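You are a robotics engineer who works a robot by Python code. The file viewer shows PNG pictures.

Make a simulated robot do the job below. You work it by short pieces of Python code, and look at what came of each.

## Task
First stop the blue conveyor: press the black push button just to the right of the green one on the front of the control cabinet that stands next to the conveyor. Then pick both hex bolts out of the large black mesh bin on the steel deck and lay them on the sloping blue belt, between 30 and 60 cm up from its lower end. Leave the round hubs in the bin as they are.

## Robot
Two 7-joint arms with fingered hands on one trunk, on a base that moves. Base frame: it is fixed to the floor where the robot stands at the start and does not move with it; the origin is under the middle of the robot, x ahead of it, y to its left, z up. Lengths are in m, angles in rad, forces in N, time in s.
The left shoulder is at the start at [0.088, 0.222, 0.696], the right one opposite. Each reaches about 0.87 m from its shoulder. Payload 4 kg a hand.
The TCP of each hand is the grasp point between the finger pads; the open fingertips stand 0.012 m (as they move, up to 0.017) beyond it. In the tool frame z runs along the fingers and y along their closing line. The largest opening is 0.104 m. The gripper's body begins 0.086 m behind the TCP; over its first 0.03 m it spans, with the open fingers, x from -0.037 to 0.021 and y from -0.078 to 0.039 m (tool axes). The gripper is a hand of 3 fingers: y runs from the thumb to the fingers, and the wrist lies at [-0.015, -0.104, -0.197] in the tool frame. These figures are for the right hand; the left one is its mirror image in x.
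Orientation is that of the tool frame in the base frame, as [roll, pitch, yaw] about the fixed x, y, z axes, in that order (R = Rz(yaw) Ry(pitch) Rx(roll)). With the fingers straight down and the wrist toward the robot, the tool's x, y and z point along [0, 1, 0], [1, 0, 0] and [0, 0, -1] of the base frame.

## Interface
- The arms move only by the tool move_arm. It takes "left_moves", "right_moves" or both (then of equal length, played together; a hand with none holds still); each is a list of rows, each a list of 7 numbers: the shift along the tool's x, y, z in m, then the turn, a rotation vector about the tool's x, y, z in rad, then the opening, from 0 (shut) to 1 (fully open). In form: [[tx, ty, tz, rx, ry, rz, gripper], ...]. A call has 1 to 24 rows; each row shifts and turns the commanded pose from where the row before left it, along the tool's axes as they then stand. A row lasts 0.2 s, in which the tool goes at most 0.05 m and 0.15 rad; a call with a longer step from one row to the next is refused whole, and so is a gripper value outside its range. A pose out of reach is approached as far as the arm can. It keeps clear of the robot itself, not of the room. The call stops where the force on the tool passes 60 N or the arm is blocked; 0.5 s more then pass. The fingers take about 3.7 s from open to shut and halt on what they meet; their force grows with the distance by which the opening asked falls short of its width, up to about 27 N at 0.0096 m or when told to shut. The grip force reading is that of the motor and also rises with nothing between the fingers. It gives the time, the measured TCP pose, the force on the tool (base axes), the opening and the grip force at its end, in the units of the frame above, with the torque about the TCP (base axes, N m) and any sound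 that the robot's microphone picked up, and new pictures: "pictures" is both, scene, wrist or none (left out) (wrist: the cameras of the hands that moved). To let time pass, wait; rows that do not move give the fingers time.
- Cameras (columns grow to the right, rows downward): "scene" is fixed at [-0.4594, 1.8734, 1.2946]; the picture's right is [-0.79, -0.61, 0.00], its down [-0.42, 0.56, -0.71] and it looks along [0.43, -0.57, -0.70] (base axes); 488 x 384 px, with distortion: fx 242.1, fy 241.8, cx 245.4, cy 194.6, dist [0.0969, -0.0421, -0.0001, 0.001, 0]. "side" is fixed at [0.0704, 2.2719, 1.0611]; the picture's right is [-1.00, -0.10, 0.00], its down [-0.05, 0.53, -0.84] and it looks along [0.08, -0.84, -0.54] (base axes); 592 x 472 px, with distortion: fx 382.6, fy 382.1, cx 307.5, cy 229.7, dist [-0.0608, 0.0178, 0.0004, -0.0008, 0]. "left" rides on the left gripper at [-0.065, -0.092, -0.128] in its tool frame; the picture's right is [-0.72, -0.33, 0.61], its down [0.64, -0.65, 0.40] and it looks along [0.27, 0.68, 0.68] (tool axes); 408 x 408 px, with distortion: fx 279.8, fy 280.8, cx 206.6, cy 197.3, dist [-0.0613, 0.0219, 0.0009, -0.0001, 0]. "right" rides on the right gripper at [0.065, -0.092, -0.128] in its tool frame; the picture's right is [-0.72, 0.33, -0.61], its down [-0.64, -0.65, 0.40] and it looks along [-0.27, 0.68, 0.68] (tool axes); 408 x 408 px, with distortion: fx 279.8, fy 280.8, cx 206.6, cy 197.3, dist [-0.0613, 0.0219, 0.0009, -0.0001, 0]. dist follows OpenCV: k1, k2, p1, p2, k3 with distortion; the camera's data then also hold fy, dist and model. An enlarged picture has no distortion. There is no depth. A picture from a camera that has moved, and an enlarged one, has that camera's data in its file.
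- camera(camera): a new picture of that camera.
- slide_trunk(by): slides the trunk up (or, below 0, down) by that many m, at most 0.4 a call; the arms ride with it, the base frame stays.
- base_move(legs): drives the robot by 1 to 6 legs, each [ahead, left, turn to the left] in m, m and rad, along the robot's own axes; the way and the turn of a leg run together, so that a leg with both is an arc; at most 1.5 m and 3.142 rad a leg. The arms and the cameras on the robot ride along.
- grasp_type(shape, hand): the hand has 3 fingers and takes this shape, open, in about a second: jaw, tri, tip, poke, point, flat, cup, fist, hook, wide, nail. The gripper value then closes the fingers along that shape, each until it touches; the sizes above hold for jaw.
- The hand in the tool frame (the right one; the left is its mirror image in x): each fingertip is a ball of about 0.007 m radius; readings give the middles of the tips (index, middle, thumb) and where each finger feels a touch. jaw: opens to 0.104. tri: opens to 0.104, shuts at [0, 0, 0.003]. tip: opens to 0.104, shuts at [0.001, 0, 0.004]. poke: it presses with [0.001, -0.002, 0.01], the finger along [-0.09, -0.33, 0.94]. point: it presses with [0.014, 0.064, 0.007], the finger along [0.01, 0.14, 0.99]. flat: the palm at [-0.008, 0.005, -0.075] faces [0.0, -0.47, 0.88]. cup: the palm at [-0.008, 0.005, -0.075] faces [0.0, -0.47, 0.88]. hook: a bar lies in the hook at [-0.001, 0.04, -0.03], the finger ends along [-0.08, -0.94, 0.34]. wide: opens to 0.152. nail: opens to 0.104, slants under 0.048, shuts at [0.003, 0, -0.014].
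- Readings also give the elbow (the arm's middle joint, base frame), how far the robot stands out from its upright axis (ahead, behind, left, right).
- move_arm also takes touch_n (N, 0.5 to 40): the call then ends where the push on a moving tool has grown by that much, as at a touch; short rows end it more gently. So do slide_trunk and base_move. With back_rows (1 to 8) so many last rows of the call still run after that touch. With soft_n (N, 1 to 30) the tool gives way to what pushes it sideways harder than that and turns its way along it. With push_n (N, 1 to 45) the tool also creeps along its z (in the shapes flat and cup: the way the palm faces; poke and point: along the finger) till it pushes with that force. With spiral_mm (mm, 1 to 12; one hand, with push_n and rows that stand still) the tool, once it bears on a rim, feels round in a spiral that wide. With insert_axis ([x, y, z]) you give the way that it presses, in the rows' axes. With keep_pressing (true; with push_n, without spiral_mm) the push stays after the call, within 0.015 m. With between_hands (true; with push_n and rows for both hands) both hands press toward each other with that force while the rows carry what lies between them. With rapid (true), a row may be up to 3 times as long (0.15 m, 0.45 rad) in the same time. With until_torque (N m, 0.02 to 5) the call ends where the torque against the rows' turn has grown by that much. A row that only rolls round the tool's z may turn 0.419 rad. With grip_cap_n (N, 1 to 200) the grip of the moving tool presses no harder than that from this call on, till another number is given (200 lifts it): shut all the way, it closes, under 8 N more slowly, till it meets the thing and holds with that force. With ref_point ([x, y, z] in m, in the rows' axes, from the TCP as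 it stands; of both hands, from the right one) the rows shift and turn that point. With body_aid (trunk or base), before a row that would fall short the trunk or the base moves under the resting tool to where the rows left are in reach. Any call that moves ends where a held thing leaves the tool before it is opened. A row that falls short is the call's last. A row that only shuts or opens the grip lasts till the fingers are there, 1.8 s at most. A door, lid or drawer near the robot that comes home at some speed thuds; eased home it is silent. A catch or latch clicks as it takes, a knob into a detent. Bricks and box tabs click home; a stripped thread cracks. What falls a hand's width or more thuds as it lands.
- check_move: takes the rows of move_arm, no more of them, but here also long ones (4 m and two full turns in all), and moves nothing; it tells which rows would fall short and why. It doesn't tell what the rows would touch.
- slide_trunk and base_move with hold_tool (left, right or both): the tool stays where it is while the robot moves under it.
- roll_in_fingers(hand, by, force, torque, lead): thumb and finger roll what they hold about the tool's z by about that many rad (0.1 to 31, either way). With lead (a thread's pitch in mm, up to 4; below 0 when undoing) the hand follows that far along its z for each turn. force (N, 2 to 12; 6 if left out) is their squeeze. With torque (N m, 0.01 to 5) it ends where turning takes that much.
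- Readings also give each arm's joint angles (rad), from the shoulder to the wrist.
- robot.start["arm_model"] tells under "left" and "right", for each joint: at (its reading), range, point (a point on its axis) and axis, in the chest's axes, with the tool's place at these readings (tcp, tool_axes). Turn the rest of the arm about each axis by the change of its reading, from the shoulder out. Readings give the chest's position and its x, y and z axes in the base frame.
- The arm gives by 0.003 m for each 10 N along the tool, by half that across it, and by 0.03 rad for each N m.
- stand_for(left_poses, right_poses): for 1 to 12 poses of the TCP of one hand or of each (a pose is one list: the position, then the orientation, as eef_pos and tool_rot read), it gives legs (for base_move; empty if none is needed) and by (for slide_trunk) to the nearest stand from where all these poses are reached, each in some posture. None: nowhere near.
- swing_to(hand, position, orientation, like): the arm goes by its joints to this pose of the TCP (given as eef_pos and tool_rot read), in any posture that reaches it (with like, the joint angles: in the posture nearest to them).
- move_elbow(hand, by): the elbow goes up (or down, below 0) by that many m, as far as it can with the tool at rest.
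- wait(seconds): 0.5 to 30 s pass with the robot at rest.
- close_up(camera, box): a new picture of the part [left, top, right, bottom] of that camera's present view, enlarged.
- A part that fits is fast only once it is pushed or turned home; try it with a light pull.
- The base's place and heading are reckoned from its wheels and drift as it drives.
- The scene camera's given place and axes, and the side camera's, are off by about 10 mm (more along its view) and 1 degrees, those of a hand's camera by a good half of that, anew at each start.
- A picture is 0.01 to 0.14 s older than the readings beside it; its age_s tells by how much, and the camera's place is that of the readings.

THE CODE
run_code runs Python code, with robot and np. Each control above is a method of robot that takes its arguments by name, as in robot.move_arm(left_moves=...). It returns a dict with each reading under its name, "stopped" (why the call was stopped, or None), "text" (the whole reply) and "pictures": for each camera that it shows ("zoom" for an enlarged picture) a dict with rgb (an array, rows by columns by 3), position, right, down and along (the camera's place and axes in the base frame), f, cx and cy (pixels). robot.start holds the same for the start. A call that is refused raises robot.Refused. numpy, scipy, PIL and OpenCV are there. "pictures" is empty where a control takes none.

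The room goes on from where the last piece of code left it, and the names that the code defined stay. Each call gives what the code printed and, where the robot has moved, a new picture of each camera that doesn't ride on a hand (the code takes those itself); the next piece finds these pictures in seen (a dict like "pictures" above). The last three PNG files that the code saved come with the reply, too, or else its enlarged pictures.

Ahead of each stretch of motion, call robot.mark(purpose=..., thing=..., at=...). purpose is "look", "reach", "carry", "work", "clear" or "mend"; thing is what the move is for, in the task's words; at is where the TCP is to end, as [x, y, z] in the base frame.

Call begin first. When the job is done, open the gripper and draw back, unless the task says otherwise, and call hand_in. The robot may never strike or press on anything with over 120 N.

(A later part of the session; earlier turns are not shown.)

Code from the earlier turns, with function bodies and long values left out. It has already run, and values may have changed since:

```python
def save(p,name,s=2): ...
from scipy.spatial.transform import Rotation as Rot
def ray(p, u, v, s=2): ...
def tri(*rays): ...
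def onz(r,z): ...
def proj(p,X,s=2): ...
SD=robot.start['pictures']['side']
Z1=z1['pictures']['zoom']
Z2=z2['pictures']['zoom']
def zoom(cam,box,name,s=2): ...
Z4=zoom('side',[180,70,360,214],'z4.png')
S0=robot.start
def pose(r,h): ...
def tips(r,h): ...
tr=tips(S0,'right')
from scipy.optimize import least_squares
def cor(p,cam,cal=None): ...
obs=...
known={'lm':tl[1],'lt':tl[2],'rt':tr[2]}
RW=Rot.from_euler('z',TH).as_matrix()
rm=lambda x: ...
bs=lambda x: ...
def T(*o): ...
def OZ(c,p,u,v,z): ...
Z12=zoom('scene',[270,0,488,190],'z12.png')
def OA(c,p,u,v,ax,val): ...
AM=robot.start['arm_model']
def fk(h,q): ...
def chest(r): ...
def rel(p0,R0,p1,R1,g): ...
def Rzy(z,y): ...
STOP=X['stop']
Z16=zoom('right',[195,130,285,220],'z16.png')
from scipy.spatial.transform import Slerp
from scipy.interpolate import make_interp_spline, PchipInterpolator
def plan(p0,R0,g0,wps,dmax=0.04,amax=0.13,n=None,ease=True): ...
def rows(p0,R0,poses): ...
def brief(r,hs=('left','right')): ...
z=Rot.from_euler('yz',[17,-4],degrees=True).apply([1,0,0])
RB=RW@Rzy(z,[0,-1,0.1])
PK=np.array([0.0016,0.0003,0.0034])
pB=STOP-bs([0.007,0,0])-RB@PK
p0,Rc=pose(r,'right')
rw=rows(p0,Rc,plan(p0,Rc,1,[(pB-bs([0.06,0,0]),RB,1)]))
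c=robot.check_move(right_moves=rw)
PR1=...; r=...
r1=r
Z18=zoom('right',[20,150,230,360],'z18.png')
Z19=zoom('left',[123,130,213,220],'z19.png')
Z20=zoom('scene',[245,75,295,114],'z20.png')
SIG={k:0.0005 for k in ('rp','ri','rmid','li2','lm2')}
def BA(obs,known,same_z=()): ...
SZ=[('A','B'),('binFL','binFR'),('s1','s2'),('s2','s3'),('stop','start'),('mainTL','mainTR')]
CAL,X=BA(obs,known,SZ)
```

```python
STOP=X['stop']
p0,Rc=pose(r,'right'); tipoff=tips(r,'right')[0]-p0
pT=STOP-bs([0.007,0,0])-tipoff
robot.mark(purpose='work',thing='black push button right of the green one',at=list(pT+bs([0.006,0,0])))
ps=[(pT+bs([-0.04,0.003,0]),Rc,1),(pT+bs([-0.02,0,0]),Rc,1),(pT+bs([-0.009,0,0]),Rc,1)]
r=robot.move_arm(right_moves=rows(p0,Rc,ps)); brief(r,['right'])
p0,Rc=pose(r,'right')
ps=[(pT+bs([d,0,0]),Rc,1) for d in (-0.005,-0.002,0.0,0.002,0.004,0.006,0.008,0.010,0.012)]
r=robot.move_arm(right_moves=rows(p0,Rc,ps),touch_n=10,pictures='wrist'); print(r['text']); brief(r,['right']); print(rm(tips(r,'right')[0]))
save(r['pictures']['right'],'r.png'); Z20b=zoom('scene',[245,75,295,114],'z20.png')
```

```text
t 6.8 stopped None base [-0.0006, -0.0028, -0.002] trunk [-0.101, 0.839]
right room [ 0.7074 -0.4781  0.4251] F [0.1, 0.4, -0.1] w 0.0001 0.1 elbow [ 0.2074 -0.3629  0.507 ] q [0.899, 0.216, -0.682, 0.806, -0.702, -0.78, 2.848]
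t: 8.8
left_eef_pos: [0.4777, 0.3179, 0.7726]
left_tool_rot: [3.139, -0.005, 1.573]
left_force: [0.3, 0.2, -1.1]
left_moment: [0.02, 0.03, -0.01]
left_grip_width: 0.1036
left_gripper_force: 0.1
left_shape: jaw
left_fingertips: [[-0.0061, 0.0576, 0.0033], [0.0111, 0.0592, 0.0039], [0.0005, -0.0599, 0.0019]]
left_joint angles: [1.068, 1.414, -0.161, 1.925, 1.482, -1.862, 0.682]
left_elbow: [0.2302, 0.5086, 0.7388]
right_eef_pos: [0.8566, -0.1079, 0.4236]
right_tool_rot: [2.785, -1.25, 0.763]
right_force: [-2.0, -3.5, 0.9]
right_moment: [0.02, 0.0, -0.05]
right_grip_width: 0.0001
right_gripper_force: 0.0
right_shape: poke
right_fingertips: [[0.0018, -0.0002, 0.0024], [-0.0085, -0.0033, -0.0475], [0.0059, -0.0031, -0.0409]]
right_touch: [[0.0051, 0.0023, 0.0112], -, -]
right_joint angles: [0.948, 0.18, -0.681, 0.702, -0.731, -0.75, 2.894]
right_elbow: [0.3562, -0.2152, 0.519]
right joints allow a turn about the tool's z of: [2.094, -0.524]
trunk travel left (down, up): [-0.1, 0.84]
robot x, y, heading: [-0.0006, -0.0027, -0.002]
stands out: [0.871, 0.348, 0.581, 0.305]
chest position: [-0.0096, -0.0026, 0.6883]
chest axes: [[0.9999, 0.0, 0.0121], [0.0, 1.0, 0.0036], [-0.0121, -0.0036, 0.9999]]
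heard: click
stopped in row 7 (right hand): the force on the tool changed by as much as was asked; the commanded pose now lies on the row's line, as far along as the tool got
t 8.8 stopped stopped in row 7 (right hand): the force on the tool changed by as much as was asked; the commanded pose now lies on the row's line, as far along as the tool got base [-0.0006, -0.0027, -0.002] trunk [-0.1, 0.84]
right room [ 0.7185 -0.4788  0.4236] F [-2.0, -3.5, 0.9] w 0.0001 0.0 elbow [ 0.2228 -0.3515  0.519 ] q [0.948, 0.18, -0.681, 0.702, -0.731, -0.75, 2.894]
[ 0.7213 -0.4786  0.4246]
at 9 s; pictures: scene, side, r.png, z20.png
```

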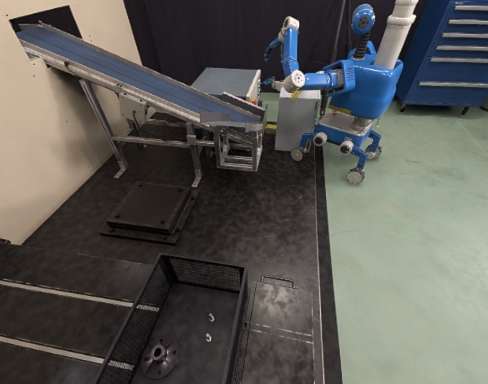

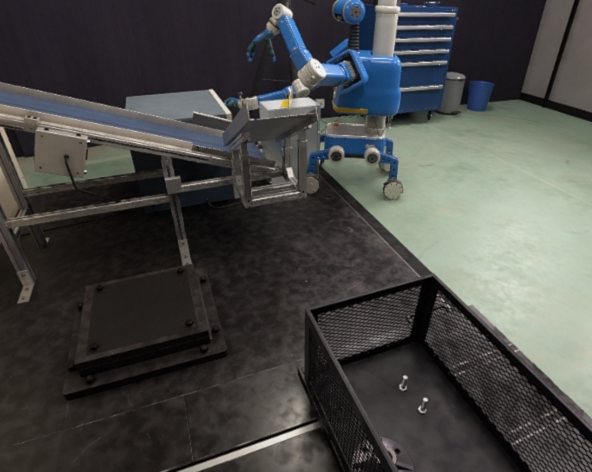

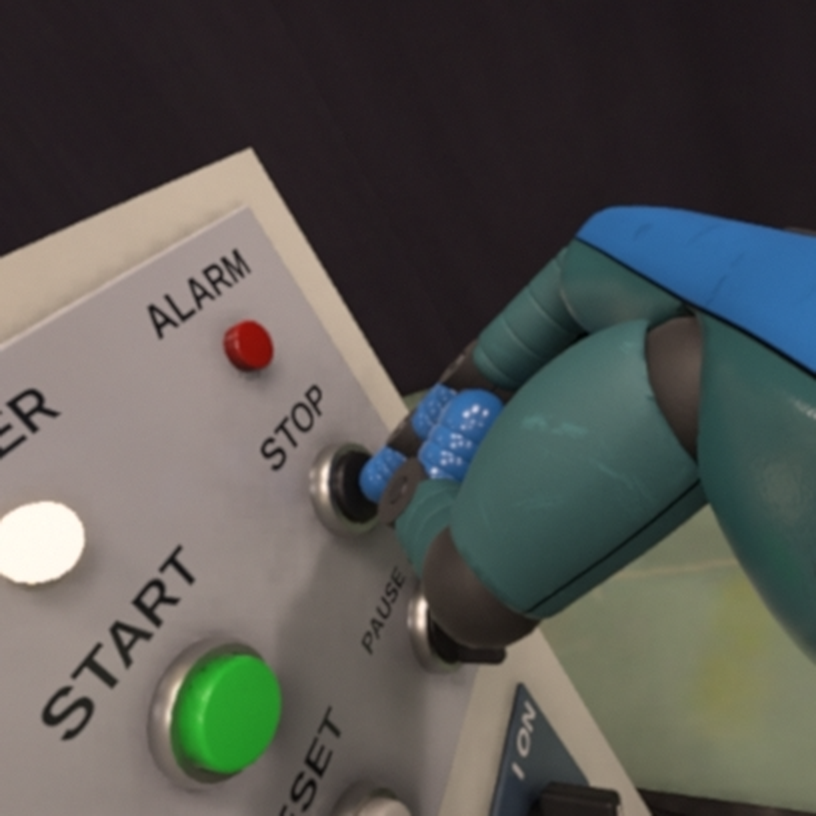

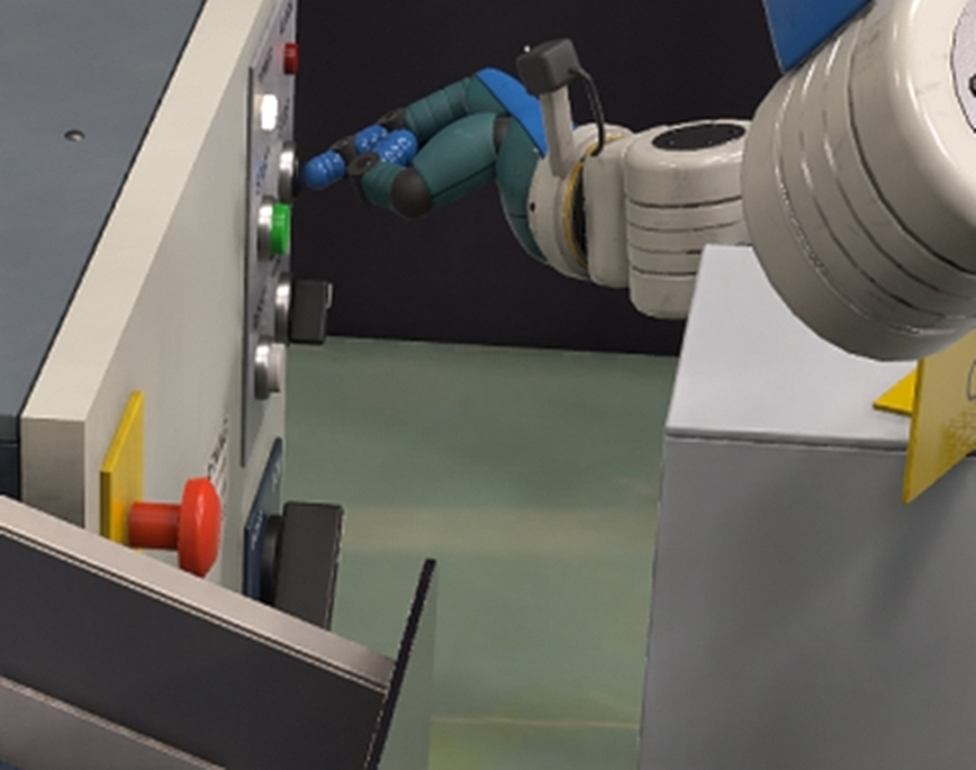

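```python
Z21=zoom('scene',[110,290,230,384],'z21.png')
Z22=zoom('side',[370,330,548,472],'z22.png')
for n,(u,v,c,p) in {'A':(529,320,'side',Z1),'B':(767,584,'side',Z1)}.items():
    d=(X[n]-p['position'])@p['along']; print(n,'m/px',d/p['f']/2)
print('A headtop',T(('side',Z1,503,440),('scene',Z2,504,269)),'B',T(('side',Z1,733,702),('scene',Z2,476,477)))
c=OZ('side',Z1,504,474,0.2155); print(c,OA('side',Z1,502,494,1,c[1]))
c=OZ('side',Z1,763,742,0.2155); print(c,OA('side',Z1,758,763,1,c[1]), OZ('side',Z1,713,734,0.2155),OZ('side',Z1,783,708,0.2155),OZ('side',Z1,685,692,0.2155))
```

```text
A m/px 0.0002142465263041721
B m/px 0.0002022098557670765
A headtop (array([0.6378, 1.5392, 0.2152]), [0.0001, 0.0001]) B (array([0.6277, 1.6094, 0.2161]), [0.0003, 0.0003])
[0.6424 1.5465 0.2155] [0.6417 1.5465 0.208 ]
[0.6269 1.6184 0.2155] [0.6265 1.6184 0.2078] [0.6355 1.6133 0.2155] [0.6185 1.6136 0.2155] [0.6354 1.6034 0.2155]
at 9 s; pictures: z21.png, z22.png
```

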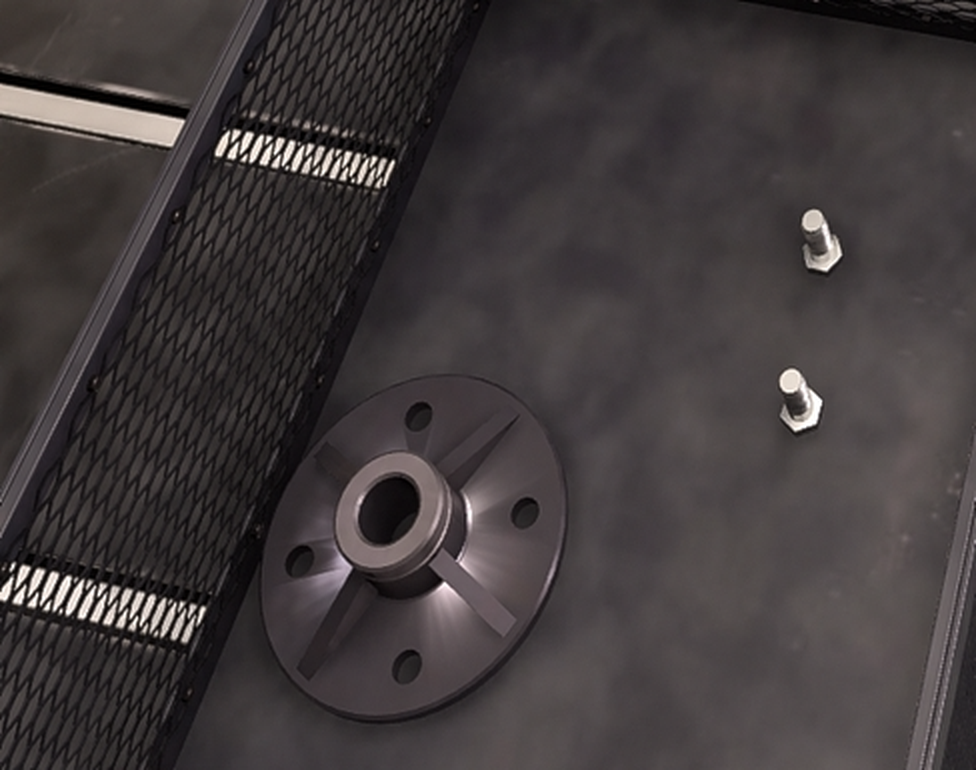

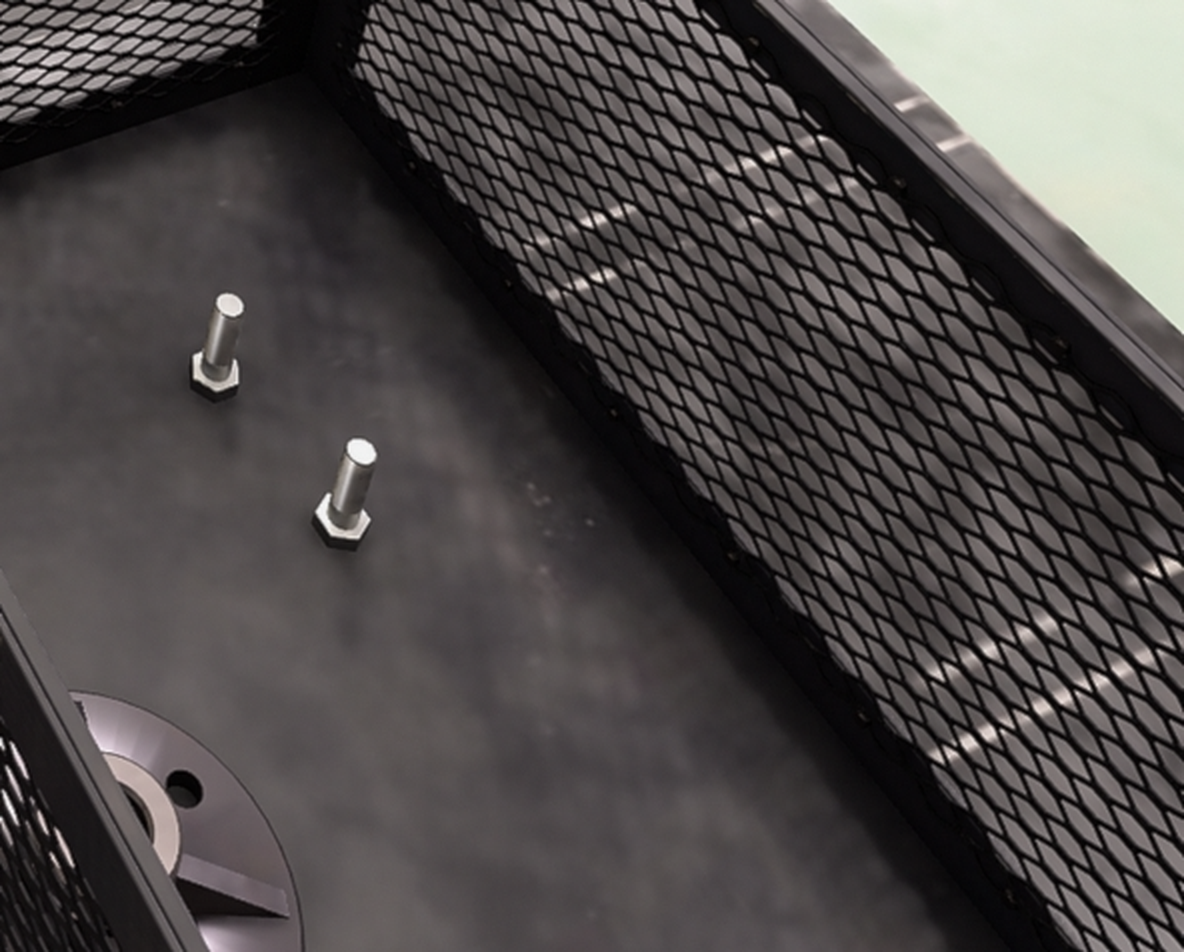

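```python
print('hub hole',T(('scene',Z21,525,512),('side',Z22,184,789)))
hc=OZ('scene',Z21,413,539,0.216); print('hub centre',hc,'top',OA('scene',Z21,388,509,0,hc[0]),'rim',OZ('scene',Z21,567,510,0.216))
print('view limits',OZ('scene',Z21,500,769,0.208),OZ('side',Z22,600,950,0.208))
def orth(A):
    U,_,Vt=np.linalg.svd(A); return U@Vt
for h in AM: AM[h]['tool_axes']=orth(np.array(AM[h]['tool_axes'])).tolist()
def chest_at(a,b,hd,dz):  # room frame; hd in degrees (room)
    C=Rot.from_euler('z',hd,degrees=True).as_matrix()
    return np.array([a,b,0.6886+dz])+C@np.array([-0.0085,0,0]),C
def boxd(P,lo,hi):
    q=np.maximum(np.array(lo)-P,P-np.array(hi)); return np.linalg.norm(np.maximum(q,0),axis=1)+np.minimum(q.max(1),0)
OBS={'near':([0.508,1.416,0.17],[0.518,2.1,0.457]),'far':([0.848,1.416,0.17],[0.858,2.1,0.457]),'end':([0.508,1.416,0.17],[0.858,1.426,0.457]),
'hub':([hc[0]-0.025,hc[1]-0.025,0.2],[hc[0]+0.025,hc[1]+0.025,0.265]),
'sidepl':([0.6,0.08,0.3],[0.93,0.105,0.56]),'endpl':([0.595,0.07,0.3],[0.61,0.46,0.49]),'cab':([0.72,-0.52,0],[1.25,0.06,0.535]),'box':([0.21,-0.22,0],[0.52,-0.033,0.5]),'sign':([0.41,-0.25,0.5],[0.435,0.04,0.58])}
for i in range(8):
    b0=0.313+0.07*i; OBS['chute%d'%i]=([0.61,b0,0.33 if b0<0.7 else 0.6],[0.835,b0+0.07,0.509+0.49*0.07*(i+0.7)])
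def spheres(h,q,c,C):
    p,R,pts,axs=fk(h,q); p=c+C@p;R=C@R;pts=c+pts@C.T;axs=axs@C.T; sx=1 if h=='right' else -1
    S=[];nm=[]
    for t in (0.4,0.7): S.append([*(pts[1]+t*(pts[3]-pts[1])),0.055]);nm.append('upper')
    for s in(-1,1): S.append([*(pts[3]+s*0.03*axs[3]),0.06]);nm.append('elbow')
    for t in (0.2,0.35,0.5,0.65,0.8): S.append([*(pts[3]+t*(pts[5]-pts[3])),0.055]);nm.append('fore')
    for s in(-1,1): S.append([*(pts[5]+s*0.025*axs[5]),0.046]);nm.append('wrist')
    for n,l,rad in (('flange',[-0.015,-0.05,-0.125],0.042),('cam',[0.065,-0.095,-0.132],0.022),('palm',[-0.005,-0.005,-0.09],0.03),('knuck',[0,0.03,-0.06],0.028)):
        S.append([*(p+R@(np.array(l)*[sx,1,1])),rad]);nm.append(n)
    return np.array(S),nm,pts
def clear(h,q,c,C):
    S,nm,pts=spheres(h,q,c,C); best=(9,'','')
    for k,(lo,hi) in OBS.items():
        d=boxd(S[:,:3],lo,hi)-S[:,3]; i=d.argmin()
        if d[i]<best[0]: best=(round(float(d[i]),3),k,nm[i])
    return best,pts[3]
def ik(h,pt,Rt,c,C,q0,it=60,elb=None):
    q=np.array(q0,float); lo,hi=np.array(AM[h]['range']).T; pt=C.T@(pt-c);Rt=C.T@Rt
    for k in range(it):
        p,R,pts,axs=fk(h,q)
        e=np.r_[pt-p,0.3*Rot.from_matrix(Rt@R.T).as_rotvec()]
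        if np.linalg.norm(e)<2e-4: break
        J=np.r_[np.cross(axs,p-pts).T,0.3*axs.T]
        dq=J.T@np.linalg.solve(J@J.T+1e-4*np.eye(6),e)
        act=((q+dq>hi-0.02)&(dq>0))|((q+dq<lo+0.02)&(dq<0))
        if act.any():
            J[:,act]=0; dq=J.T@np.linalg.solve(J@J.T+1e-4*np.eye(6),e)
        dq*=min(1,0.3/max(np.abs(dq).max(),1e-9)); q=np.clip(q+dq,lo+0.02,hi-0.02)
    return q,np.linalg.norm(e)
def Rgrasp(h,az,alpha,camup):
    hd=np.array([np.cos(np.radians(az)),np.sin(np.radians(az)),0]); up=np.array([0,0,1.]); al=np.radians(alpha)
    z=np.sin(al)*hd-np.cos(al)*up; xup=(h=='right')==camup
    return Rzy(z,np.cross(hd,up)*(1 if xup else -1))
BA_=rm(X['A']);BB_=rm(X['B'])
rng=np.random.default_rng(0)
def sols(h,p,R,c,C,n=14):
    lo,hi=np.array(AM[h]['range']).T; out=[]
    for i in range(n):
        q0=np.array(AM[h]['at'])+rng.normal(0,0.4,7); q0[4:]=rng.uniform(lo[4:],hi[4:])*0.8
        q,e=ik(h,p,R,c,C,np.clip(q0,lo+.05,hi-.05),it=40)
        if e<1e-3:
            cl,el=clear(h,q,c,C); out.append((cl,float(np.minimum(q-lo,hi-q).min()),q,el))
    return sorted(out,key=lambda o:-min(o[0][0],o[1]*0.2))
def handclear(h,p,R):
    sx=1 if h=='right' else -1
    L=np.array([[-0.015,-0.104,-0.197,0.06],[-0.015,-0.05,-0.125,0.042],[0.065,-0.095,-0.132,0.022]]); Pn=p+(L[:,:3]*[sx,1,1])@R.T
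    return min((boxd(Pn,lo,hi)-L[:,3]).min() for lo,hi in OBS.values())
for al in (35,45):
  for camup in (True,False):
    for nm_,Bp in (('A',BA_),('B',BB_)):
        print('left',al,camup,nm_,[(az,round(handclear('left',Bp-[0,0,0.015],Rgrasp('left',az,al,camup)),3)) for az in range(-180,180,15) if handclear('left',Bp-[0,0,0.015],Rgrasp('left',az,al,camup))>0.01])
```

```text
hub hole (array([0.739 , 1.6741, 0.2206]), [0.0, 0.0])
hub centre [0.7867 1.6927 0.216 ] top [0.7867 1.6919 0.2614] rim [0.7217 1.669  0.216 ]
view limits [0.7163 1.7645 0.208 ] [0.6349 1.7612 0.208 ]
left 35 True A [(-180, np.float64(0.025)), (-165, np.float64(0.056)), (-150, np.float64(0.07)), (-135, np.float64(0.047)), (-120, np.float64(0.027))]
left 35 True B [(-180, np.float64(0.035)), (-165, np.float64(0.055)), (-150, np.float64(0.06)), (-135, np.float64(0.036)), (-120, np.float64(0.017)), (105, np.float64(0.027)), (165, np.float64(0.012))]
left 35 False A [(-150, np.float64(0.011)), (-105, np.float64(0.023)), (-90, np.float64(0.034)), (-75, np.float64(0.059)), (-60, np.float64(0.092)), (-45, np.float64(0.062)), (-30, np.float64(0.025))]
left 35 False B [(-180, np.float64(0.019)), (-165, np.float64(0.036)), (-150, np.float64(0.021)), (-135, np.float64(0.015)), (-120, np.float64(0.02)), (-105, np.float64(0.027)), (-90, np.float64(0.043)), (-75, np.float64(0.076)), (-60, np.float64(0.081)), (-45, np.float64(0.052)), (-30, np.float64(0.015))]
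left 45 True A [(-165, np.float64(0.032)), (-150, np.float64(0.049)), (-135, np.float64(0.064)), (-120, np.float64(0.04))]
left 45 True B [(-180, np.float64(0.01)), (-165, np.float64(0.033)), (-150, np.float64(0.049)), (-135, np.float64(0.054)), (-120, np.float64(0.029))]
left 45 False A [(-90, np.float64(0.016)), (-75, np.float64(0.05)), (-60, np.float64(0.083)), (-45, np.float64(0.043))]
left 45 False B [(-180, np.float64(0.019)), (-90, np.float64(0.033)), (-75, np.float64(0.074)), (-60, np.float64(0.072)), (-45, np.float64(0.032))]
at 9 s; pictures: none, as the robot has not moved
```

```python
import time
t0=time.time()
def ev(h,st,az,al,camup,Bp,n=14):
    c,C=chest_at(*st); s=sols(h,Bp-[0,0,0.015],Rgrasp(h,az,al,camup),c,C,n)
    if s: print(h,st,az,al,camup,'A' if Bp is BA_ else 'B',s[0][0],round(s[0][1],2),s[0][2].round(2),s[0][3].round(2))
    else: print(h,st,az,al,camup,'A' if Bp is BA_ else 'B',None)
for st in [(0.3,1.0,0,0.0),(0.3,1.0,0,0.1),(-0.08,1.6,-90,0.05),(0.03,1.15,-45,0.0)]:
    for az,cu in ((-62,False),(-138,True)):
        for Bp in (BA_,BB_): ev('left',st,az,40,cu,Bp)
for st in [(0.3,0.94,90,0.0),(-0.07,1.5,90,0.0),(-0.07,1.5,90,0.1)]:
    for az,cu in ((-62,True),(-138,False)):
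        for Bp in (BA_,BB_): ev('right',st,az,40,cu,Bp)
print(time.time()-t0)
```

```text
left (0.3, 1.0, 0, 0.0) -62 40 False A (0.009, 'near', 'fore') 0.24 [ 0.38  1.24 -0.94  0.73 -0.87  1.77 -0.45] [0.47 1.52 0.58]
left (0.3, 1.0, 0, 0.0) -62 40 False B None
left (0.3, 1.0, 0, 0.0) -138 40 True A (0.024, 'near', 'fore') 0.12 [ 0.77  1.05 -2.45  0.38 -2.58 -1.71 -1.78] [0.54 1.48 0.56]
left (0.3, 1.0, 0, 0.0) -138 40 True B None
left (0.3, 1.0, 0, 0.1) -62 40 False A None
left (0.3, 1.0, 0, 0.1) -62 40 False B None
left (0.3, 1.0, 0, 0.1) -138 40 True A None
left (0.3, 1.0, 0, 0.1) -138 40 True B None
left (-0.08, 1.6, -90, 0.05) -62 40 False A (-0.016, 'near', 'fore') 0.15 [-0.34  1.08 -1.28  0.19  0.76  1.6  -0.27] [0.41 1.61 0.57]
left (-0.08, 1.6, -90, 0.05) -62 40 False B None
left (-0.08, 1.6, -90, 0.05) -138 40 True A None
left (-0.08, 1.6, -90, 0.05) -138 40 True B None
left (0.03, 1.15, -45, 0.0) -62 40 False A None
left (0.03, 1.15, -45, 0.0) -62 40 False B None
left (0.03, 1.15, -45, 0.0) -138 40 True A None
left (0.03, 1.15, -45, 0.0) -138 40 True B None
right (0.3, 0.94, 90, 0.0) -62 40 True A None
right (0.3, 0.94, 90, 0.0) -62 40 True B None
right (0.3, 0.94, 90, 0.0) -138 40 False A None
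right (0.3, 0.94, 90, 0.0) -138 40 False B None
right (-0.07, 1.5, 90, 0.0) -62 40 True A (0.003, 'near', 'fore') 0.41 [ 0.03  1.38 -0.99  0.81  1.8  -1.59 -2.57] [0.46 1.59 0.6 ]
right (-0.07, 1.5, 90, 0.0) -62 40 True B (-0.012, 'near', 'fore') 0.3 [ 0.22  1.29 -1.02  0.7   1.73 -1.71 -2.54] [0.45 1.63 0.58]
right (-0.07, 1.5, 90, 0.0) -138 40 False A (0.023, 'near', 'fore') 0.41 [ 0.63  1.5  -2.16  1.01 -1.05  1.12 -1.57] [0.46 1.65 0.66]
right (-0.07, 1.5, 90, 0.0) -138 40 False B (0.014, 'near', 'fore') 0.63 [ 0.45  1.47 -1.62  0.94  1.81 -1.38  1.67] [0.46 1.64 0.64]
right (-0.07, 1.5, 90, 0.1) -62 40 True A None
right (-0.07, 1.5, 90, 0.1) -62 40 True B None
right (-0.07, 1.5, 90, 0.1) -138 40 False A (-0.008, 'near', 'fore') 0.21 [ 0.32  1.   -2.19  0.24 -0.64  1.23 -1.82] [0.41 1.64 0.6 ]
right (-0.07, 1.5, 90, 0.1) -138 40 False B None
3.8288536071777344
at 9 s; pictures: none, as the robot has not moved
```

```python
print('rear wheel',bs(T(('side',SD,787,381),('scene',Z12,424,716))[0]))
print('torso front-left low',bs(OA('side',Z4,1003,235,2,0.46)), bs(T(('side',Z4,1022,368),('scene',Z12,340,454))[0]))
from scipy.optimize import minimize
BOBS={'deck':([0.223,1.33,0],[2,2.6,0.17]),'handle':([0.28,1.285,0.0],[0.47,1.34,0.18]),'plate':([1.02,0.6,0],[1.53,1.1,0.1])}
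def body_pts(a,b,hd,dz):
    C=Rot.from_euler('z',hd,degrees=True).as_matrix(); Pn=[]
    for x in np.linspace(-0.348,0.318,12):
        for y in (-0.243,0.243): Pn.append([x,y,0.1])
    for y in np.linspace(-0.243,0.243,9):
        for x in (-0.348,0.318): Pn.append([x,y,0.1])
    for z in (0.45,0.55,0.65,0.75):
        for y in np.linspace(-0.2,0.2,5): Pn+= [[0.17,y,z+dz],[-0.24,y,z+dz]]
    for z in (0.6,0.7,0.8):
        for x in (-0.05,0.05,0.16): Pn+=[[x,0.31,z+dz],[x,-0.31,z+dz]]
    return np.array(Pn)@C.T+[a,b,0]
def body_clear(*st):
    Pn=body_pts(*st); return np.array([boxd(Pn,lo,hi).min() for lo,hi in list(BOBS.values())+list(OBS.values())])
def Rg2(h,az,al,be,cu): return Rgrasp(h,az,al,cu)@Rot.from_euler('x',be,degrees=True).as_matrix()
def opt(h,Bp,al,cu,st0,az0,be=(-5,12),fix=False,tries=4,bm=0.03):
    lo,hi=np.array(AM[h]['range']).T; best=None
    for t in range(tries):
        c,C=chest_at(*st0); q0=np.array(AM[h]['at'])+rng.normal(0,0.3,7); q0[2]=-1.5; q0[4:]=rng.uniform(lo[4:],hi[4:])*0.7
        q0,_=ik(h,Bp,Rg2(h,az0,al,0,cu),c,C,q0,it=30)
        def un(x): return x[:7],(x[7],x[8],x[9]*57.3,x[10]),x[11]*57.3,x[12]*57.3
        def eq(x):
            q,st,az,b_=un(x);c,C=chest_at(*st);p,R,_,_=fk(h,q)
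            return np.r_[c+C@p-(Bp-[0,0,0.014]),0.3*Rot.from_matrix(Rg2(h,az,al,b_,cu).T@C@R).as_rotvec()]
        def ineq(x):
            q,st,az,b_=un(x);c,C=chest_at(*st);S,nm,_=spheres(h,q,c,C)
            return np.r_[np.concatenate([boxd(S[:,:3],*OBS[k])-S[:,3]-x[13] for k in ('near','far','end','hub')]),body_clear(*st)-bm]
        bd=[(l+0.2,u-0.2) for l,u in zip(lo,hi)]; bd[3]=(0.55,2.3)
        s0=[st0[0],st0[1],st0[2]/57.3,st0[3]]
        bd+=([(v,v) for v in s0] if fix else [(s0[0]-.2,s0[0]+.2),(s0[1]-.2,s0[1]+.2),(s0[2]-.6,s0[2]+.6),(-0.09,0.3)])+[(az0/57.3-1,az0/57.3+1),(be[0]/57.3,be[1]/57.3),(-0.1,0.1)]
        s=minimize(lambda x:-x[13],np.r_[q0,s0,az0/57.3,0,0],jac=lambda x:-np.eye(14)[13],bounds=bd,constraints=[{'type':'eq','fun':eq},{'type':'ineq','fun':ineq}],method='SLSQP',options={'maxiter':40,'ftol':1e-5})
        if np.abs(eq(s.x)).max()<2e-3 and ineq(s.x).min()>-2e-3 and (best is None or s.x[13]>best[13]): best=s.x
    if best is None: print(h,al,cu,st0,az0,None); return
    q,st,az,b_=un(best); c,C=chest_at(*st)
    print(h,'A' if Bp is BA_ else 'B',al,cu,'clr %.3f'%best[13],'st',np.round(st,2),'az %.0f be %.0f'%(az,b_),q.round(2),'wrist',spheres(h,q,c,C)[2][5].round(2))
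    return best
t0=time.time()
for Bp in (BA_,BB_):
    for cu,az in ((False,-70),(False,-160),(True,-160),(True,120)):
        opt('left',Bp,28,cu,(0.35,1.0,0,0.03),az,tries=3)
print(time.time()-t0)
```

```text
rear wheel [-0.2398  0.2355  0.0659]
torso front-left low [ 0.1427 -0.111   0.46  ] [ 0.1194 -0.0715  0.3485]
left A 28 False clr 0.059 st [ 0.37  1.01 -0.89  0.02] az -71 be -5 [ 0.58  1.43 -1.55  1.11 -0.76  1.48 -0.43] wrist [0.73 1.65 0.42]
left A 28 False clr 0.065 st [ 0.25  1.01 -4.82  0.  ] az -115 be 12 [ 0.87  1.38 -1.71  1.07 -1.    1.42 -0.82] wrist [0.73 1.59 0.44]
left A 28 True clr 0.069 st [  0.33   0.99 -12.53   0.04] az -164 be -5 [ 0.55  1.22 -2.37  0.56 -2.66 -1.62 -2.37] wrist [0.7  1.68 0.4 ]
left A 28 True clr 0.035 st [ 0.33  1.01  2.89 -0.01] az 148 be 12 [ 0.58  1.31 -1.13  1.36 -1.44  1.59  1.18] wrist [0.77 1.53 0.43]
left B 28 False clr 0.052 st [ 0.35  1.01 -2.95  0.02] az -80 be -5 [ 0.48  1.3  -1.35  0.69 -0.98  1.72 -0.71] wrist [0.73 1.7  0.42]
left B 28 False clr 0.064 st [0.37 1.01 3.02 0.03] az -173 be 12 [ 1.18  1.4  -2.24  1.49 -1.63  1.02 -1.22] wrist [0.72 1.56 0.44]
left B 28 True clr 0.073 st [ 0.38  0.98 -0.47  0.03] az -157 be 12 [ 0.47  1.26 -1.38  0.57  2.49 -1.51 -1.99] wrist [0.71 1.71 0.43]
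left B 28 True clr 0.057 st [0.32 1.   3.26 0.02] az 127 be 12 [ 1.2   1.19 -2.27  1.22 -1.1   1.14  0.71] wrist [0.74 1.55 0.43]
6.003527641296387
at 9 s; pictures: none, as the robot has not moved
```

```python
def planr(p0,R0,wps,**k):  # room-frame helper
    out=plan(bs(p0),RW@R0,1,[(bs(w[0]),RW@w[1],1) for w in wps],**k); return [(rm(p),RW.T@R) for p,R,g in out]
def sim(h,q,c,C,poses,verbose=False):
    worst=(9,);lo,hi=np.array(AM[h]['range']).T;em=0
    for p,R in poses:
        q,e=ik(h,p,R,c,C,q); cl,el=clear(h,q,c,C); em=max(em,e)
        if cl[0]<worst[0]: worst=cl
        if verbose: print(p.round(3),q.round(2),cl,el.round(2),round(e,4))
    return q,worst,el,em
c,C=chest(S0); c=rm(c);C=orth(RW.T@C)
pa,Ra=pose(S0,'right');pb,Rb=pose(r1,'right')
print(sim('right',np.array(S0['right_joint angles']),c,C,planr(rm(pa),RW.T@Ra,[(rm(pb),RW.T@Rb)])),r1['right_joint angles'])
SL=np.arctan(0.354); UB=np.array([np.cos(SL),0,np.sin(SL)]); NB=np.array([-np.sin(SL),0,np.cos(SL)])
def belt(s,b,hgt=0): return np.array([0.625,b,0.369+0.354*(0.625-0.638)])+UB*s+NB*hgt
def Rplace(Rg,az,tilt=12,yaw=0):
    # bolt's down direction -> uphill (tilted into the belt); -h -> belt normal
    hd=np.array([np.cos(np.radians(az)),np.sin(np.radians(az)),0]); dn=np.array([0,0,-1.])
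    t=np.radians(tilt); d2=UB*np.cos(t)-NB*np.sin(t); n2=NB*np.cos(t)+UB*np.sin(t)
    M=np.stack([d2,n2,np.cross(d2,n2)],1)@np.stack([dn,-hd,np.cross(dn,-hd)],1).T
    return Rot.from_rotvec(NB*np.radians(yaw)).as_matrix()@M@Rg
qL=np.array(S0['left_joint angles'])
for dz in (0.0,0.05,0.1):
  for Bp,az,al,be in ((BA_,-165,32,5),(BB_,-170,32,10),(BB_,175,30,10)):
    st=(0.36,1.02,0,dz); c,C=chest_at(*st); p,R,_,_=fk('left',qL); p=c+C@p;R=C@R
    Rg=Rg2('left',az,al,be,True); g=Bp-[0,0,0.014]
    q,w,el,e=sim('left',qL,c,C,planr(p,R,[(g+[0,0,0.28],Rg),(g,Rg)]))
    print(dz,az,al,be,'pick',q.round(2),w,el.round(2),round(e,4))
    Rp=Rplace(Rg,az); carry=np.array([0.36+0.62,1.02+0.1,0.80])
    q,w,el,e=sim('left',q,c,C,planr(g,Rg,[(g+[0,0,0.3],Rg),(carry,Rp)]))
    print('    carry',q.round(2),w,el.round(2),round(e,4))
    c,C=chest_at(0.25,0.3,0,dz); pl=belt(0.48,0.22,0.018)
    q,w,el,e=sim('left',q,c,C,planr(carry+[-0.11,-0.72,0],Rp,[(pl+NB*0.08,Rp),(pl,Rp)]))
    print('    place',q.round(2),w,el.round(2),round(e,4))
```

```text
(array([ 0.7462,  0.3819, -0.749 ,  1.2251, -0.5906, -0.962 ,  2.7534]), (0.05, 'sign', 'wrist'), array([ 0.1523, -0.4052,  0.4822]), np.float64(8.968273503846423e-05)) [0.763, 0.37, -0.768, 1.171, -0.59, -0.944, 2.779]
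0.0 -165 32 5 pick [ 0.04  1.14 -0.29  1.1   1.8  -1.73 -1.54] (0.003, 'near', 'fore') [0.47 1.53 0.54] 0.0001
    carry [-0.61  2.55  1.01  1.83  1.71 -0.3  -0.63] (0.01, 'near', 'fore') [0.56 1.42 0.92] 0.0001
    place [-1.13  2.55  1.13  2.   -0.1  -0.33  0.84] (-0.009, 'chute2', 'cam') [0.51 0.72 0.84] 0.2744
0.0 -170 32 10 pick [-1.07  2.2  -0.07  1.6   2.84 -0.96 -2.08] (0.035, 'near', 'cam') [0.52 1.53 0.8 ] 0.13
    carry [-0.71  2.55  1.16  1.84  1.47 -0.46 -0.43] (0.046, 'near', 'cam') [0.57 1.42 0.91] 0.1169
    place [-1.13  2.55  1.16  1.98  0.11 -0.33  0.65] (0.001, 'chute2', 'cam') [0.51 0.72 0.84] 0.28
0.0 175 30 10 pick [-1.13  2.35 -0.08  1.62  2.84 -0.92 -2.28] (0.052, 'near', 'cam') [0.56 1.51 0.81] 0.1211
    carry [-0.74  2.53  1.19  1.86  1.35 -0.47 -0.35] (0.06, 'near', 'knuck') [0.57 1.43 0.9 ] 0.1074
    place [-1.13  2.53  1.15  2.03 -0.01 -0.39  0.74] (-0.005, 'chute2', 'cam') [0.51 0.73 0.84] 0.2828
0.05 -165 32 5 pick [ 0.11  0.99 -0.25  0.91  1.63 -1.75 -1.65] (0.017, 'near', 'fore') [0.49 1.51 0.56] 0.0002
    carry [-0.69  2.54  1.    1.92  1.23 -0.25 -0.21] (0.022, 'near', 'fore') [0.57 1.43 0.96] 0.0002
    place [-1.13  2.54  1.05  2.02 -0.31 -0.35  1.03] (0.006, 'chute3', 'cam') [0.51 0.72 0.89] 0.2933
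0.05 -170 32 10 pick [ 0.31  1.03 -0.49  0.58  1.59 -1.76 -1.94] (0.032, 'near', 'elbow') [0.54 1.51 0.57] 0.0002
    carry [-0.98  2.51  1.37  1.92  1.15 -0.53 -0.26] (0.041, 'near', 'elbow') [0.6  1.44 0.92] 0.0002
    place [-1.13  2.52  1.08  2.06 -0.12 -0.4   0.85] (0.008, 'chute3', 'cam') [0.5  0.73 0.89] 0.3038
0.05 175 30 10 pick [ 0.25  1.07 -0.52  0.79  1.53 -1.74 -2.02] (0.037, 'far', 'wrist') [0.52 1.52 0.58] 0.0001
    carry [-0.8   2.53  1.15  1.95  1.03 -0.44 -0.07] (0.037, 'far', 'wrist') [0.58 1.43 0.94] 0.0002
    place [-1.13  2.51  1.08  2.05 -0.15 -0.36  0.86] (0.004, 'chute3', 'cam') [0.5  0.73 0.89] 0.307
0.1 -165 32 5 pick [ 0.24  0.87 -0.27  0.6   1.5  -1.72 -1.82] (0.043, 'near', 'elbow') [0.53 1.48 0.58] 0.0002
    carry [-0.87  2.52  1.09  1.98  0.8  -0.3   0.12] (0.047, 'near', 'fore') [0.59 1.44 0.98] 0.0002
    place [-1.13  2.52  0.99  2.05 -0.44 -0.35  1.14] (0.014, 'chute3', 'cam') [0.5  0.73 0.94] 0.3219
0.1 -170 32 10 pick [ 0.53  0.99 -1.4   0.36  2.31 -1.54 -2.11] (0.044, 'far', 'wrist') [0.58 1.49 0.62] 0.0131
    carry [ 1.69  1.22 -1.48  0.14  2.84 -1.74 -2.23] (0.033, 'far', 'wrist') [0.67 1.46 0.9 ] 0.4881
    place [ 1.34  1.22 -1.73  0.14  2.84 -1.74 -2.23] (-0.025, 'chute7', 'knuck') [0.55 0.77 0.81] 0.7587
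0.1 175 30 10 pick [ 0.41  0.89 -0.55  0.38  1.4  -1.67 -2.23] (0.033, 'far', 'wrist') [0.57 1.48 0.6 ] 0.0001
    carry [-0.97  2.53  1.22  2.01  0.75 -0.48  0.12] (0.035, 'far', 'wrist') [0.6  1.44 0.97] 0.0001
    place [-1.13  2.53  1.    2.08 -0.31 -0.42  1.01] (0.017, 'chute3', 'cam') [0.5  0.73 0.94] 0.3236
at 9 s; pictures: none, as the robot has not moved
```

```python
for cu,b in ((True,0.24),(False,0.31)):
    Rg=Rg2('left',-170,32,5,cu); Rp=Rplace(Rg,-170); c,C=chest_at(0.26,0.3,0,0.05)
    print(cu,Rp.T.round(2).tolist())
    for s in sols('left',belt(0.45,b,0.018),Rp,c,C,40)[:14]: print('  ',s[0],round(s[1],2),s[2].round(2),s[3].round(2))
dz=0.05; st=(0.36,1.02,0,dz); c,C=chest_at(*st); p,R,_,_=fk('left',qL); p=c+C@p;R=C@R
az=-165;Rg=Rg2('left',az,32,5,True); g=BA_-[0,0,0.014]
q,w,el,e=sim('left',qL,c,C,planr(p,R,[(g+[0,0,0.28],Rg),(g,Rg)]),True)
Rp=Rplace(Rg,az)
q,w,el,e=sim('left',q,c,C,planr(g,Rg,[(g+[0,0,0.28],Rg),(np.array([0.36+0.72,1.02,0.7]),Rp)]),True)
```

```text
6, 'chute3', 'elbow') 0.88 [ 1.3   0.48 -1.29  1.21  0.42 -0.42 -0.26] [0.66 0.57 0.68]
   (-0.06, 'chute2', 'elbow') 0.45 [ 0.88  0.04 -0.34  1.19  0.41 -0.71 -1.35] [0.6  0.49 0.55]
   (-0.066, 'chute1', 'fore') 0.09 [ 0.85 -0.05 -0.2   1.18 -2.77  0.75  1.65] [0.59 0.46 0.54]
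   (-0.067, 'chute1', 'fore') 0.15 [ 0.84 -0.26  0.1   1.18  0.26 -0.82 -1.77] [0.57 0.41 0.54]
   (-0.069, 'chute3', 'elbow') 0.85 [ 1.22  0.44 -1.15  1.2   0.47 -0.46 -0.45] [0.65 0.57 0.66]
   (-0.075, 'chute3', 'elbow') 0.22 [ 1.06  0.33 -0.83  1.2  -2.64  0.56  2.31] [0.64 0.55 0.6 ]
   (-0.075, 'chute3', 'elbow') 0.22 [ 1.04  0.31 -0.79  1.2  -2.64  0.57  2.26] [0.63 0.55 0.6 ]
   (-0.075, 'chute3', 'elbow') 0.71 [ 1.04  0.31 -0.79  1.2   0.5  -0.57 -0.88] [0.63 0.55 0.6 ]
False [[-0.41, -0.0, -0.91], [0.08, 1.0, -0.04], [0.91, -0.09, -0.41]]
   (0.051, 'chute0', 'wrist') 0.43 [ 1.74  0.1  -2.13  0.91 -2.17  1.31  0.3 ] [0.66 0.42 0.76]
   (0.051, 'chute0', 'wrist') 0.43 [ 1.75  0.1  -2.14  0.91 -2.16  1.31  0.3 ] [0.66 0.42 0.76]
   (0.051, 'chute0', 'wrist') 0.29 [ 1.8   0.05 -2.27  0.91 -2.02  1.24  0.34] [0.65 0.41 0.77]
   (0.051, 'chute0', 'wrist') 0.23 [ 1.83  0.03 -2.34  0.91 -1.96  1.21  0.35] [0.65 0.4  0.78]
   (0.051, 'chute0', 'wrist') 0.21 [ 1.84  0.02 -2.36  0.91 -1.94  1.2   0.36] [0.65 0.4  0.78]
   (0.036, 'chute3', 'elbow') 0.45 [ 1.63  0.16 -1.88  0.91 -2.42  1.41  0.21] [0.66 0.45 0.74]
   (0.051, 'chute0', 'wrist') 0.17 [ 1.85  0.01 -2.4   0.91 -1.9   1.18  0.37] [0.65 0.39 0.78]
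   (0.027, 'chute3', 'elbow') 0.38 [ 1.59  0.17 -1.81  0.92 -2.48  1.44  0.18] [0.66 0.45 0.73]
   (0.048, 'chute3', 'elbow') 0.1 [ 1.67  0.14 -1.96  0.91  0.8  -1.38 -2.9 ] [0.66 0.44 0.75]
   (0.047, 'chute3', 'elbow') 0.1 [ 1.66  0.14 -1.95  0.91  0.8  -1.39 -2.91] [0.66 0.44 0.75]
   (0.039, 'chute3', 'elbow') 0.07 [ 1.63  0.15 -1.89  0.91  0.74 -1.41 -2.93] [0.66 0.45 0.74]
   (0.021, 'chute3', 'elbow') 0.02 [ 1.57  0.17 -1.77  0.92  0.61 -1.45 -2.98] [0.66 0.46 0.72]
   (-0.048, 'chute1', 'elbow') 0.24 [ 0.99 -0.16 -0.37  0.9   2.31  1.38 -0.52] [0.6  0.42 0.57]
   (-0.048, 'chute1', 'elbow') 0.15 [ 0.96 -0.26 -0.18  0.9   2.12  1.3  -0.58] [0.58 0.4  0.56]
[0.833 1.359 0.798] [ 0.93  1.47 -0.05  1.93  1.56 -1.82  0.61] (0.247, 'near', 'elbow') [0.57 1.54 0.78] 0.0
[0.803 1.387 0.778] [ 0.6   1.53  0.24  1.93  1.7  -1.76  0.43] (0.224, 'near', 'elbow') [0.52 1.56 0.76] 0.0002
[0.774 1.413 0.757] [ 0.36  1.46  0.48  1.91  1.76 -1.82  0.27] (0.19, 'near', 'elbow') [0.5  1.56 0.73] 0.0
[0.748 1.438 0.735] [ 0.25  1.36  0.62  1.89  1.8  -1.92  0.11] (0.155, 'near', 'elbow') [0.49 1.56 0.69] 0.0
[0.723 1.461 0.71 ] [ 0.07  1.35  0.73  1.84  1.89 -1.92 -0.07] (0.146, 'near', 'elbow') [0.46 1.56 0.68] 0.0001
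[0.701 1.481 0.684] [-0.1   1.35  0.78  1.79  1.97 -1.92 -0.25] (0.148, 'near', 'elbow') [0.43 1.56 0.68] 0.0001
[0.681 1.499 0.657] [-0.23  1.36  0.78  1.73  2.04 -1.92 -0.45] (0.158, 'near', 'elbow') [0.41 1.56 0.69] 0.0
[0.665 1.514 0.629] [-0.25  1.32  0.73  1.68  2.04 -1.99 -0.6 ] (0.149, 'near', 'elbow') [0.41 1.56 0.67] 0.0
[0.652 1.526 0.6  ] [-0.31  1.36  0.65  1.62  2.08 -1.99 -0.78] (0.16, 'near', 'elbow') [0.4  1.56 0.68] 0.0001
[0.643 1.534 0.569] [-0.33  1.39  0.52  1.56  2.1  -1.98 -0.96] (0.155, 'end', 'knuck') [0.4  1.57 0.69] 0.0001
[0.639 1.539 0.538] [-0.28  1.43  0.34  1.51  2.11 -1.98 -1.12] (0.129, 'end', 'knuck') [0.42 1.57 0.7 ] 0.0001
[0.638 1.539 0.506] [-0.21  1.4   0.21  1.48  2.07 -1.98 -1.2 ] (0.103, 'end', 'knuck') [0.42 1.56 0.68] 0.0
[0.638 1.539 0.471] [-0.18  1.36  0.14  1.45  2.01 -1.94 -1.25] (0.079, 'end', 'knuck') [0.43 1.56 0.67] 0.0
[0.638 1.539 0.434] [-0.15  1.3   0.07  1.41  1.94 -1.91 -1.3 ] (0.063, 'end', 'knuck') [0.43 1.56 0.65] 0.0
[0.638 1.539 0.394] [-0.1   1.25 -0.01  1.35  1.88 -1.87 -1.35] (0.059, 'end', 'knuck') [0.44 1.55 0.63] 0.0
[0.638 1.539 0.353] [-0.06  1.18 -0.08  1.26  1.81 -1.84 -1.42] (0.059, 'end', 'knuck') [0.45 1.54 0.61] 0.0
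[0.638 1.539 0.31 ] [-0.    1.11 -0.15  1.15  1.74 -1.8  -1.49] (0.043, 'near', 'fore') [0.46 1.53 0.59] 0.0
[0.638 1.539 0.266] [ 0.07  1.04 -0.22  1.    1.67 -1.77 -1.59] (0.023, 'near', 'fore') [0.48 1.52 0.57] 0.0001
[0.638 1.539 0.243] [ 0.11  0.99 -0.25  0.91  1.63 -1.75 -1.65] (0.017, 'near', 'fore') [0.49 1.51 0.56] 0.0
[0.638 1.539 0.261] [ 0.08  1.03 -0.22  0.99  1.66 -1.76 -1.6 ] (0.022, 'near', 'fore') [0.48 1.52 0.56] 0.0
[0.638 1.539 0.298] [ 0.02  1.09 -0.17  1.12  1.72 -1.79 -1.52] (0.037, 'near', 'fore') [0.46 1.53 0.58] 0.0
[0.638 1.539 0.334] [-0.03  1.15 -0.11  1.22  1.78 -1.82 -1.45] (0.057, 'near', 'fore') [0.45 1.54 0.6 ] 0.0
[0.638 1.539 0.37 ] [-0.08  1.21 -0.05  1.3   1.83 -1.85 -1.39] (0.059, 'end', 'knuck') [0.44 1.55 0.62] 0.0
[0.638 1.539 0.404] [-0.11  1.26  0.01  1.36  1.89 -1.88 -1.34] (0.059, 'end', 'knuck') [0.44 1.55 0.63] 0.0
[0.638 1.539 0.435] [-0.15  1.31  0.07  1.41  1.95 -1.91 -1.29] (0.063, 'end', 'knuck') [0.43 1.56 0.65] 0.0
[0.638 1.539 0.464] [-0.17  1.35  0.12  1.44  2.   -1.93 -1.26] (0.075, 'end', 'knuck') [0.43 1.56 0.66] 0.0
[0.638 1.539 0.489] [-0.2   1.39  0.17  1.46  2.04 -1.96 -1.23] (0.09, 'end', 'knuck') [0.43 1.56 0.68] 0.0
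[0.638 1.539 0.509] [-0.21  1.41  0.21  1.48  2.08 -1.98 -1.2 ] (0.105, 'end', 'knuck') [0.42 1.57 0.69] 0.0
[0.638 1.539 0.524] [-0.24  1.45  0.25  1.49  2.12 -1.98 -1.19] (0.117, 'end', 'knuck') [0.42 1.57 0.7 ] 0.0
[0.639 1.538 0.537] [-0.32  1.45  0.36  1.54  2.12 -1.95 -1.21] (0.128, 'end', 'knuck') [0.41 1.57 0.7 ] 0.0
[0.643 1.534 0.55 ] [-0.37  1.44  0.46  1.58  2.12 -1.94 -1.21] (0.139, 'end', 'knuck') [0.4  1.57 0.7 ] 0.0
[0.648 1.528 0.562] [-0.4   1.42  0.55  1.63  2.12 -1.92 -1.2 ] (0.148, 'end', 'knuck') [0.4  1.57 0.7 ] 0.0
[0.655 1.52  0.574] [-0.41  1.4   0.62  1.68  2.11 -1.9  -1.19] (0.157, 'end', 'knuck') [0.39 1.56 0.7 ] 0.0
[0.663 1.509 0.585] [-0.4   1.38  0.67  1.73  2.11 -1.87 -1.17] (0.165, 'end', 'knuck') [0.39 1.56 0.7 ] 0.0
[0.674 1.497 0.596] [-0.39  1.37  0.7   1.79  2.11 -1.84 -1.16] (0.173, 'near', 'elbow') [0.39 1.56 0.69] 0.0
[0.686 1.483 0.607] [-0.37  1.37  0.72  1.84  2.11 -1.79 -1.14] (0.171, 'near', 'elbow') [0.39 1.56 0.69] 0.0
[0.7   1.466 0.617] [-0.34  1.37  0.73  1.89  2.1  -1.74 -1.12] (0.168, 'near', 'elbow') [0.4  1.56 0.69] 0.0
[0.715 1.448 0.627] [-0.31  1.38  0.72  1.94  2.09 -1.67 -1.11] (0.167, 'near', 'elbow') [0.4  1.57 0.69] 0.0
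[0.732 1.428 0.636] [-0.27  1.4   0.7   1.98  2.08 -1.6  -1.09] (0.168, 'near', 'elbow') [0.41 1.57 0.7 ] 0.0
[0.751 1.407 0.645] [-0.22  1.42  0.66  2.02  2.07 -1.51 -1.07] (0.171, 'near', 'elbow') [0.42 1.57 0.7 ] 0.0
[0.77  1.384 0.653] [-0.17  1.46  0.6   2.06  2.05 -1.41 -1.05] (0.177, 'near', 'elbow') [0.43 1.57 0.71] 0.0
[0.792 1.359 0.66 ] [-0.1   1.52  0.51  2.1   2.03 -1.29 -1.03] (0.19, 'near', 'elbow') [0.44 1.57 0.73] 0.0
[0.814 1.332 0.667] [ 0.    1.6   0.38  2.12  2.01 -1.14 -1.01] (0.212, 'near', 'elbow') [0.46 1.57 0.75] 0.0001
[0.838 1.305 0.673] [ 0.18  1.73  0.14  2.15  2.03 -0.95 -1.01] (0.25, 'near', 'elbow') [0.47 1.56 0.79] 0.0
[0.862 1.276 0.679] [ 0.59  1.69 -0.25  2.18  1.89 -0.9  -0.91] (0.245, 'near', 'elbow') [0.5  1.56 0.79] 0.0
[0.888 1.245 0.684] [ 0.77  1.54 -0.39  2.18  1.69 -0.94 -0.79] (0.222, 'near', 'elbow') [0.55 1.55 0.77] 0.0
[0.915 1.213 0.689] [ 0.9   1.4  -0.49  2.16  1.5  -0.97 -0.71] (0.214, 'near', 'elbow') [0.59 1.53 0.75] 0.0001
[0.943 1.181 0.692] [ 0.99  1.27 -0.58  2.12  1.34 -0.98 -0.66] (0.202, 'end', 'elbow') [0.62 1.51 0.73] 0.0001
[0.972 1.147 0.695] [ 1.07  1.15 -0.65  2.06  1.19 -0.99 -0.63] (0.185, 'end', 'elbow') [0.66 1.49 0.72] 0.0
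[1.002 1.112 0.698] [ 1.13  1.02 -0.72  1.98  1.05 -0.97 -0.62] (0.171, 'end', 'elbow') [0.69 1.46 0.72] 0.0
[1.033 1.076 0.699] [ 1.18  0.9  -0.78  1.88  0.92 -0.94 -0.62] (0.163, 'end', 'elbow') [0.71 1.42 0.71] 0.0
[1.064 1.039 0.7  ] [ 1.23  0.78 -0.83  1.75  0.8  -0.89 -0.64] (0.161, 'end', 'elbow') [0.73 1.39 0.7 ] 0.0
[1.08 1.02 0.7 ] [ 1.25  0.71 -0.85  1.68  0.75 -0.86 -0.65] (0.164, 'end', 'elbow') [0.74 1.37 0.7 ] 0.0
at 9 s; pictures: none, as the robot has not moved
```

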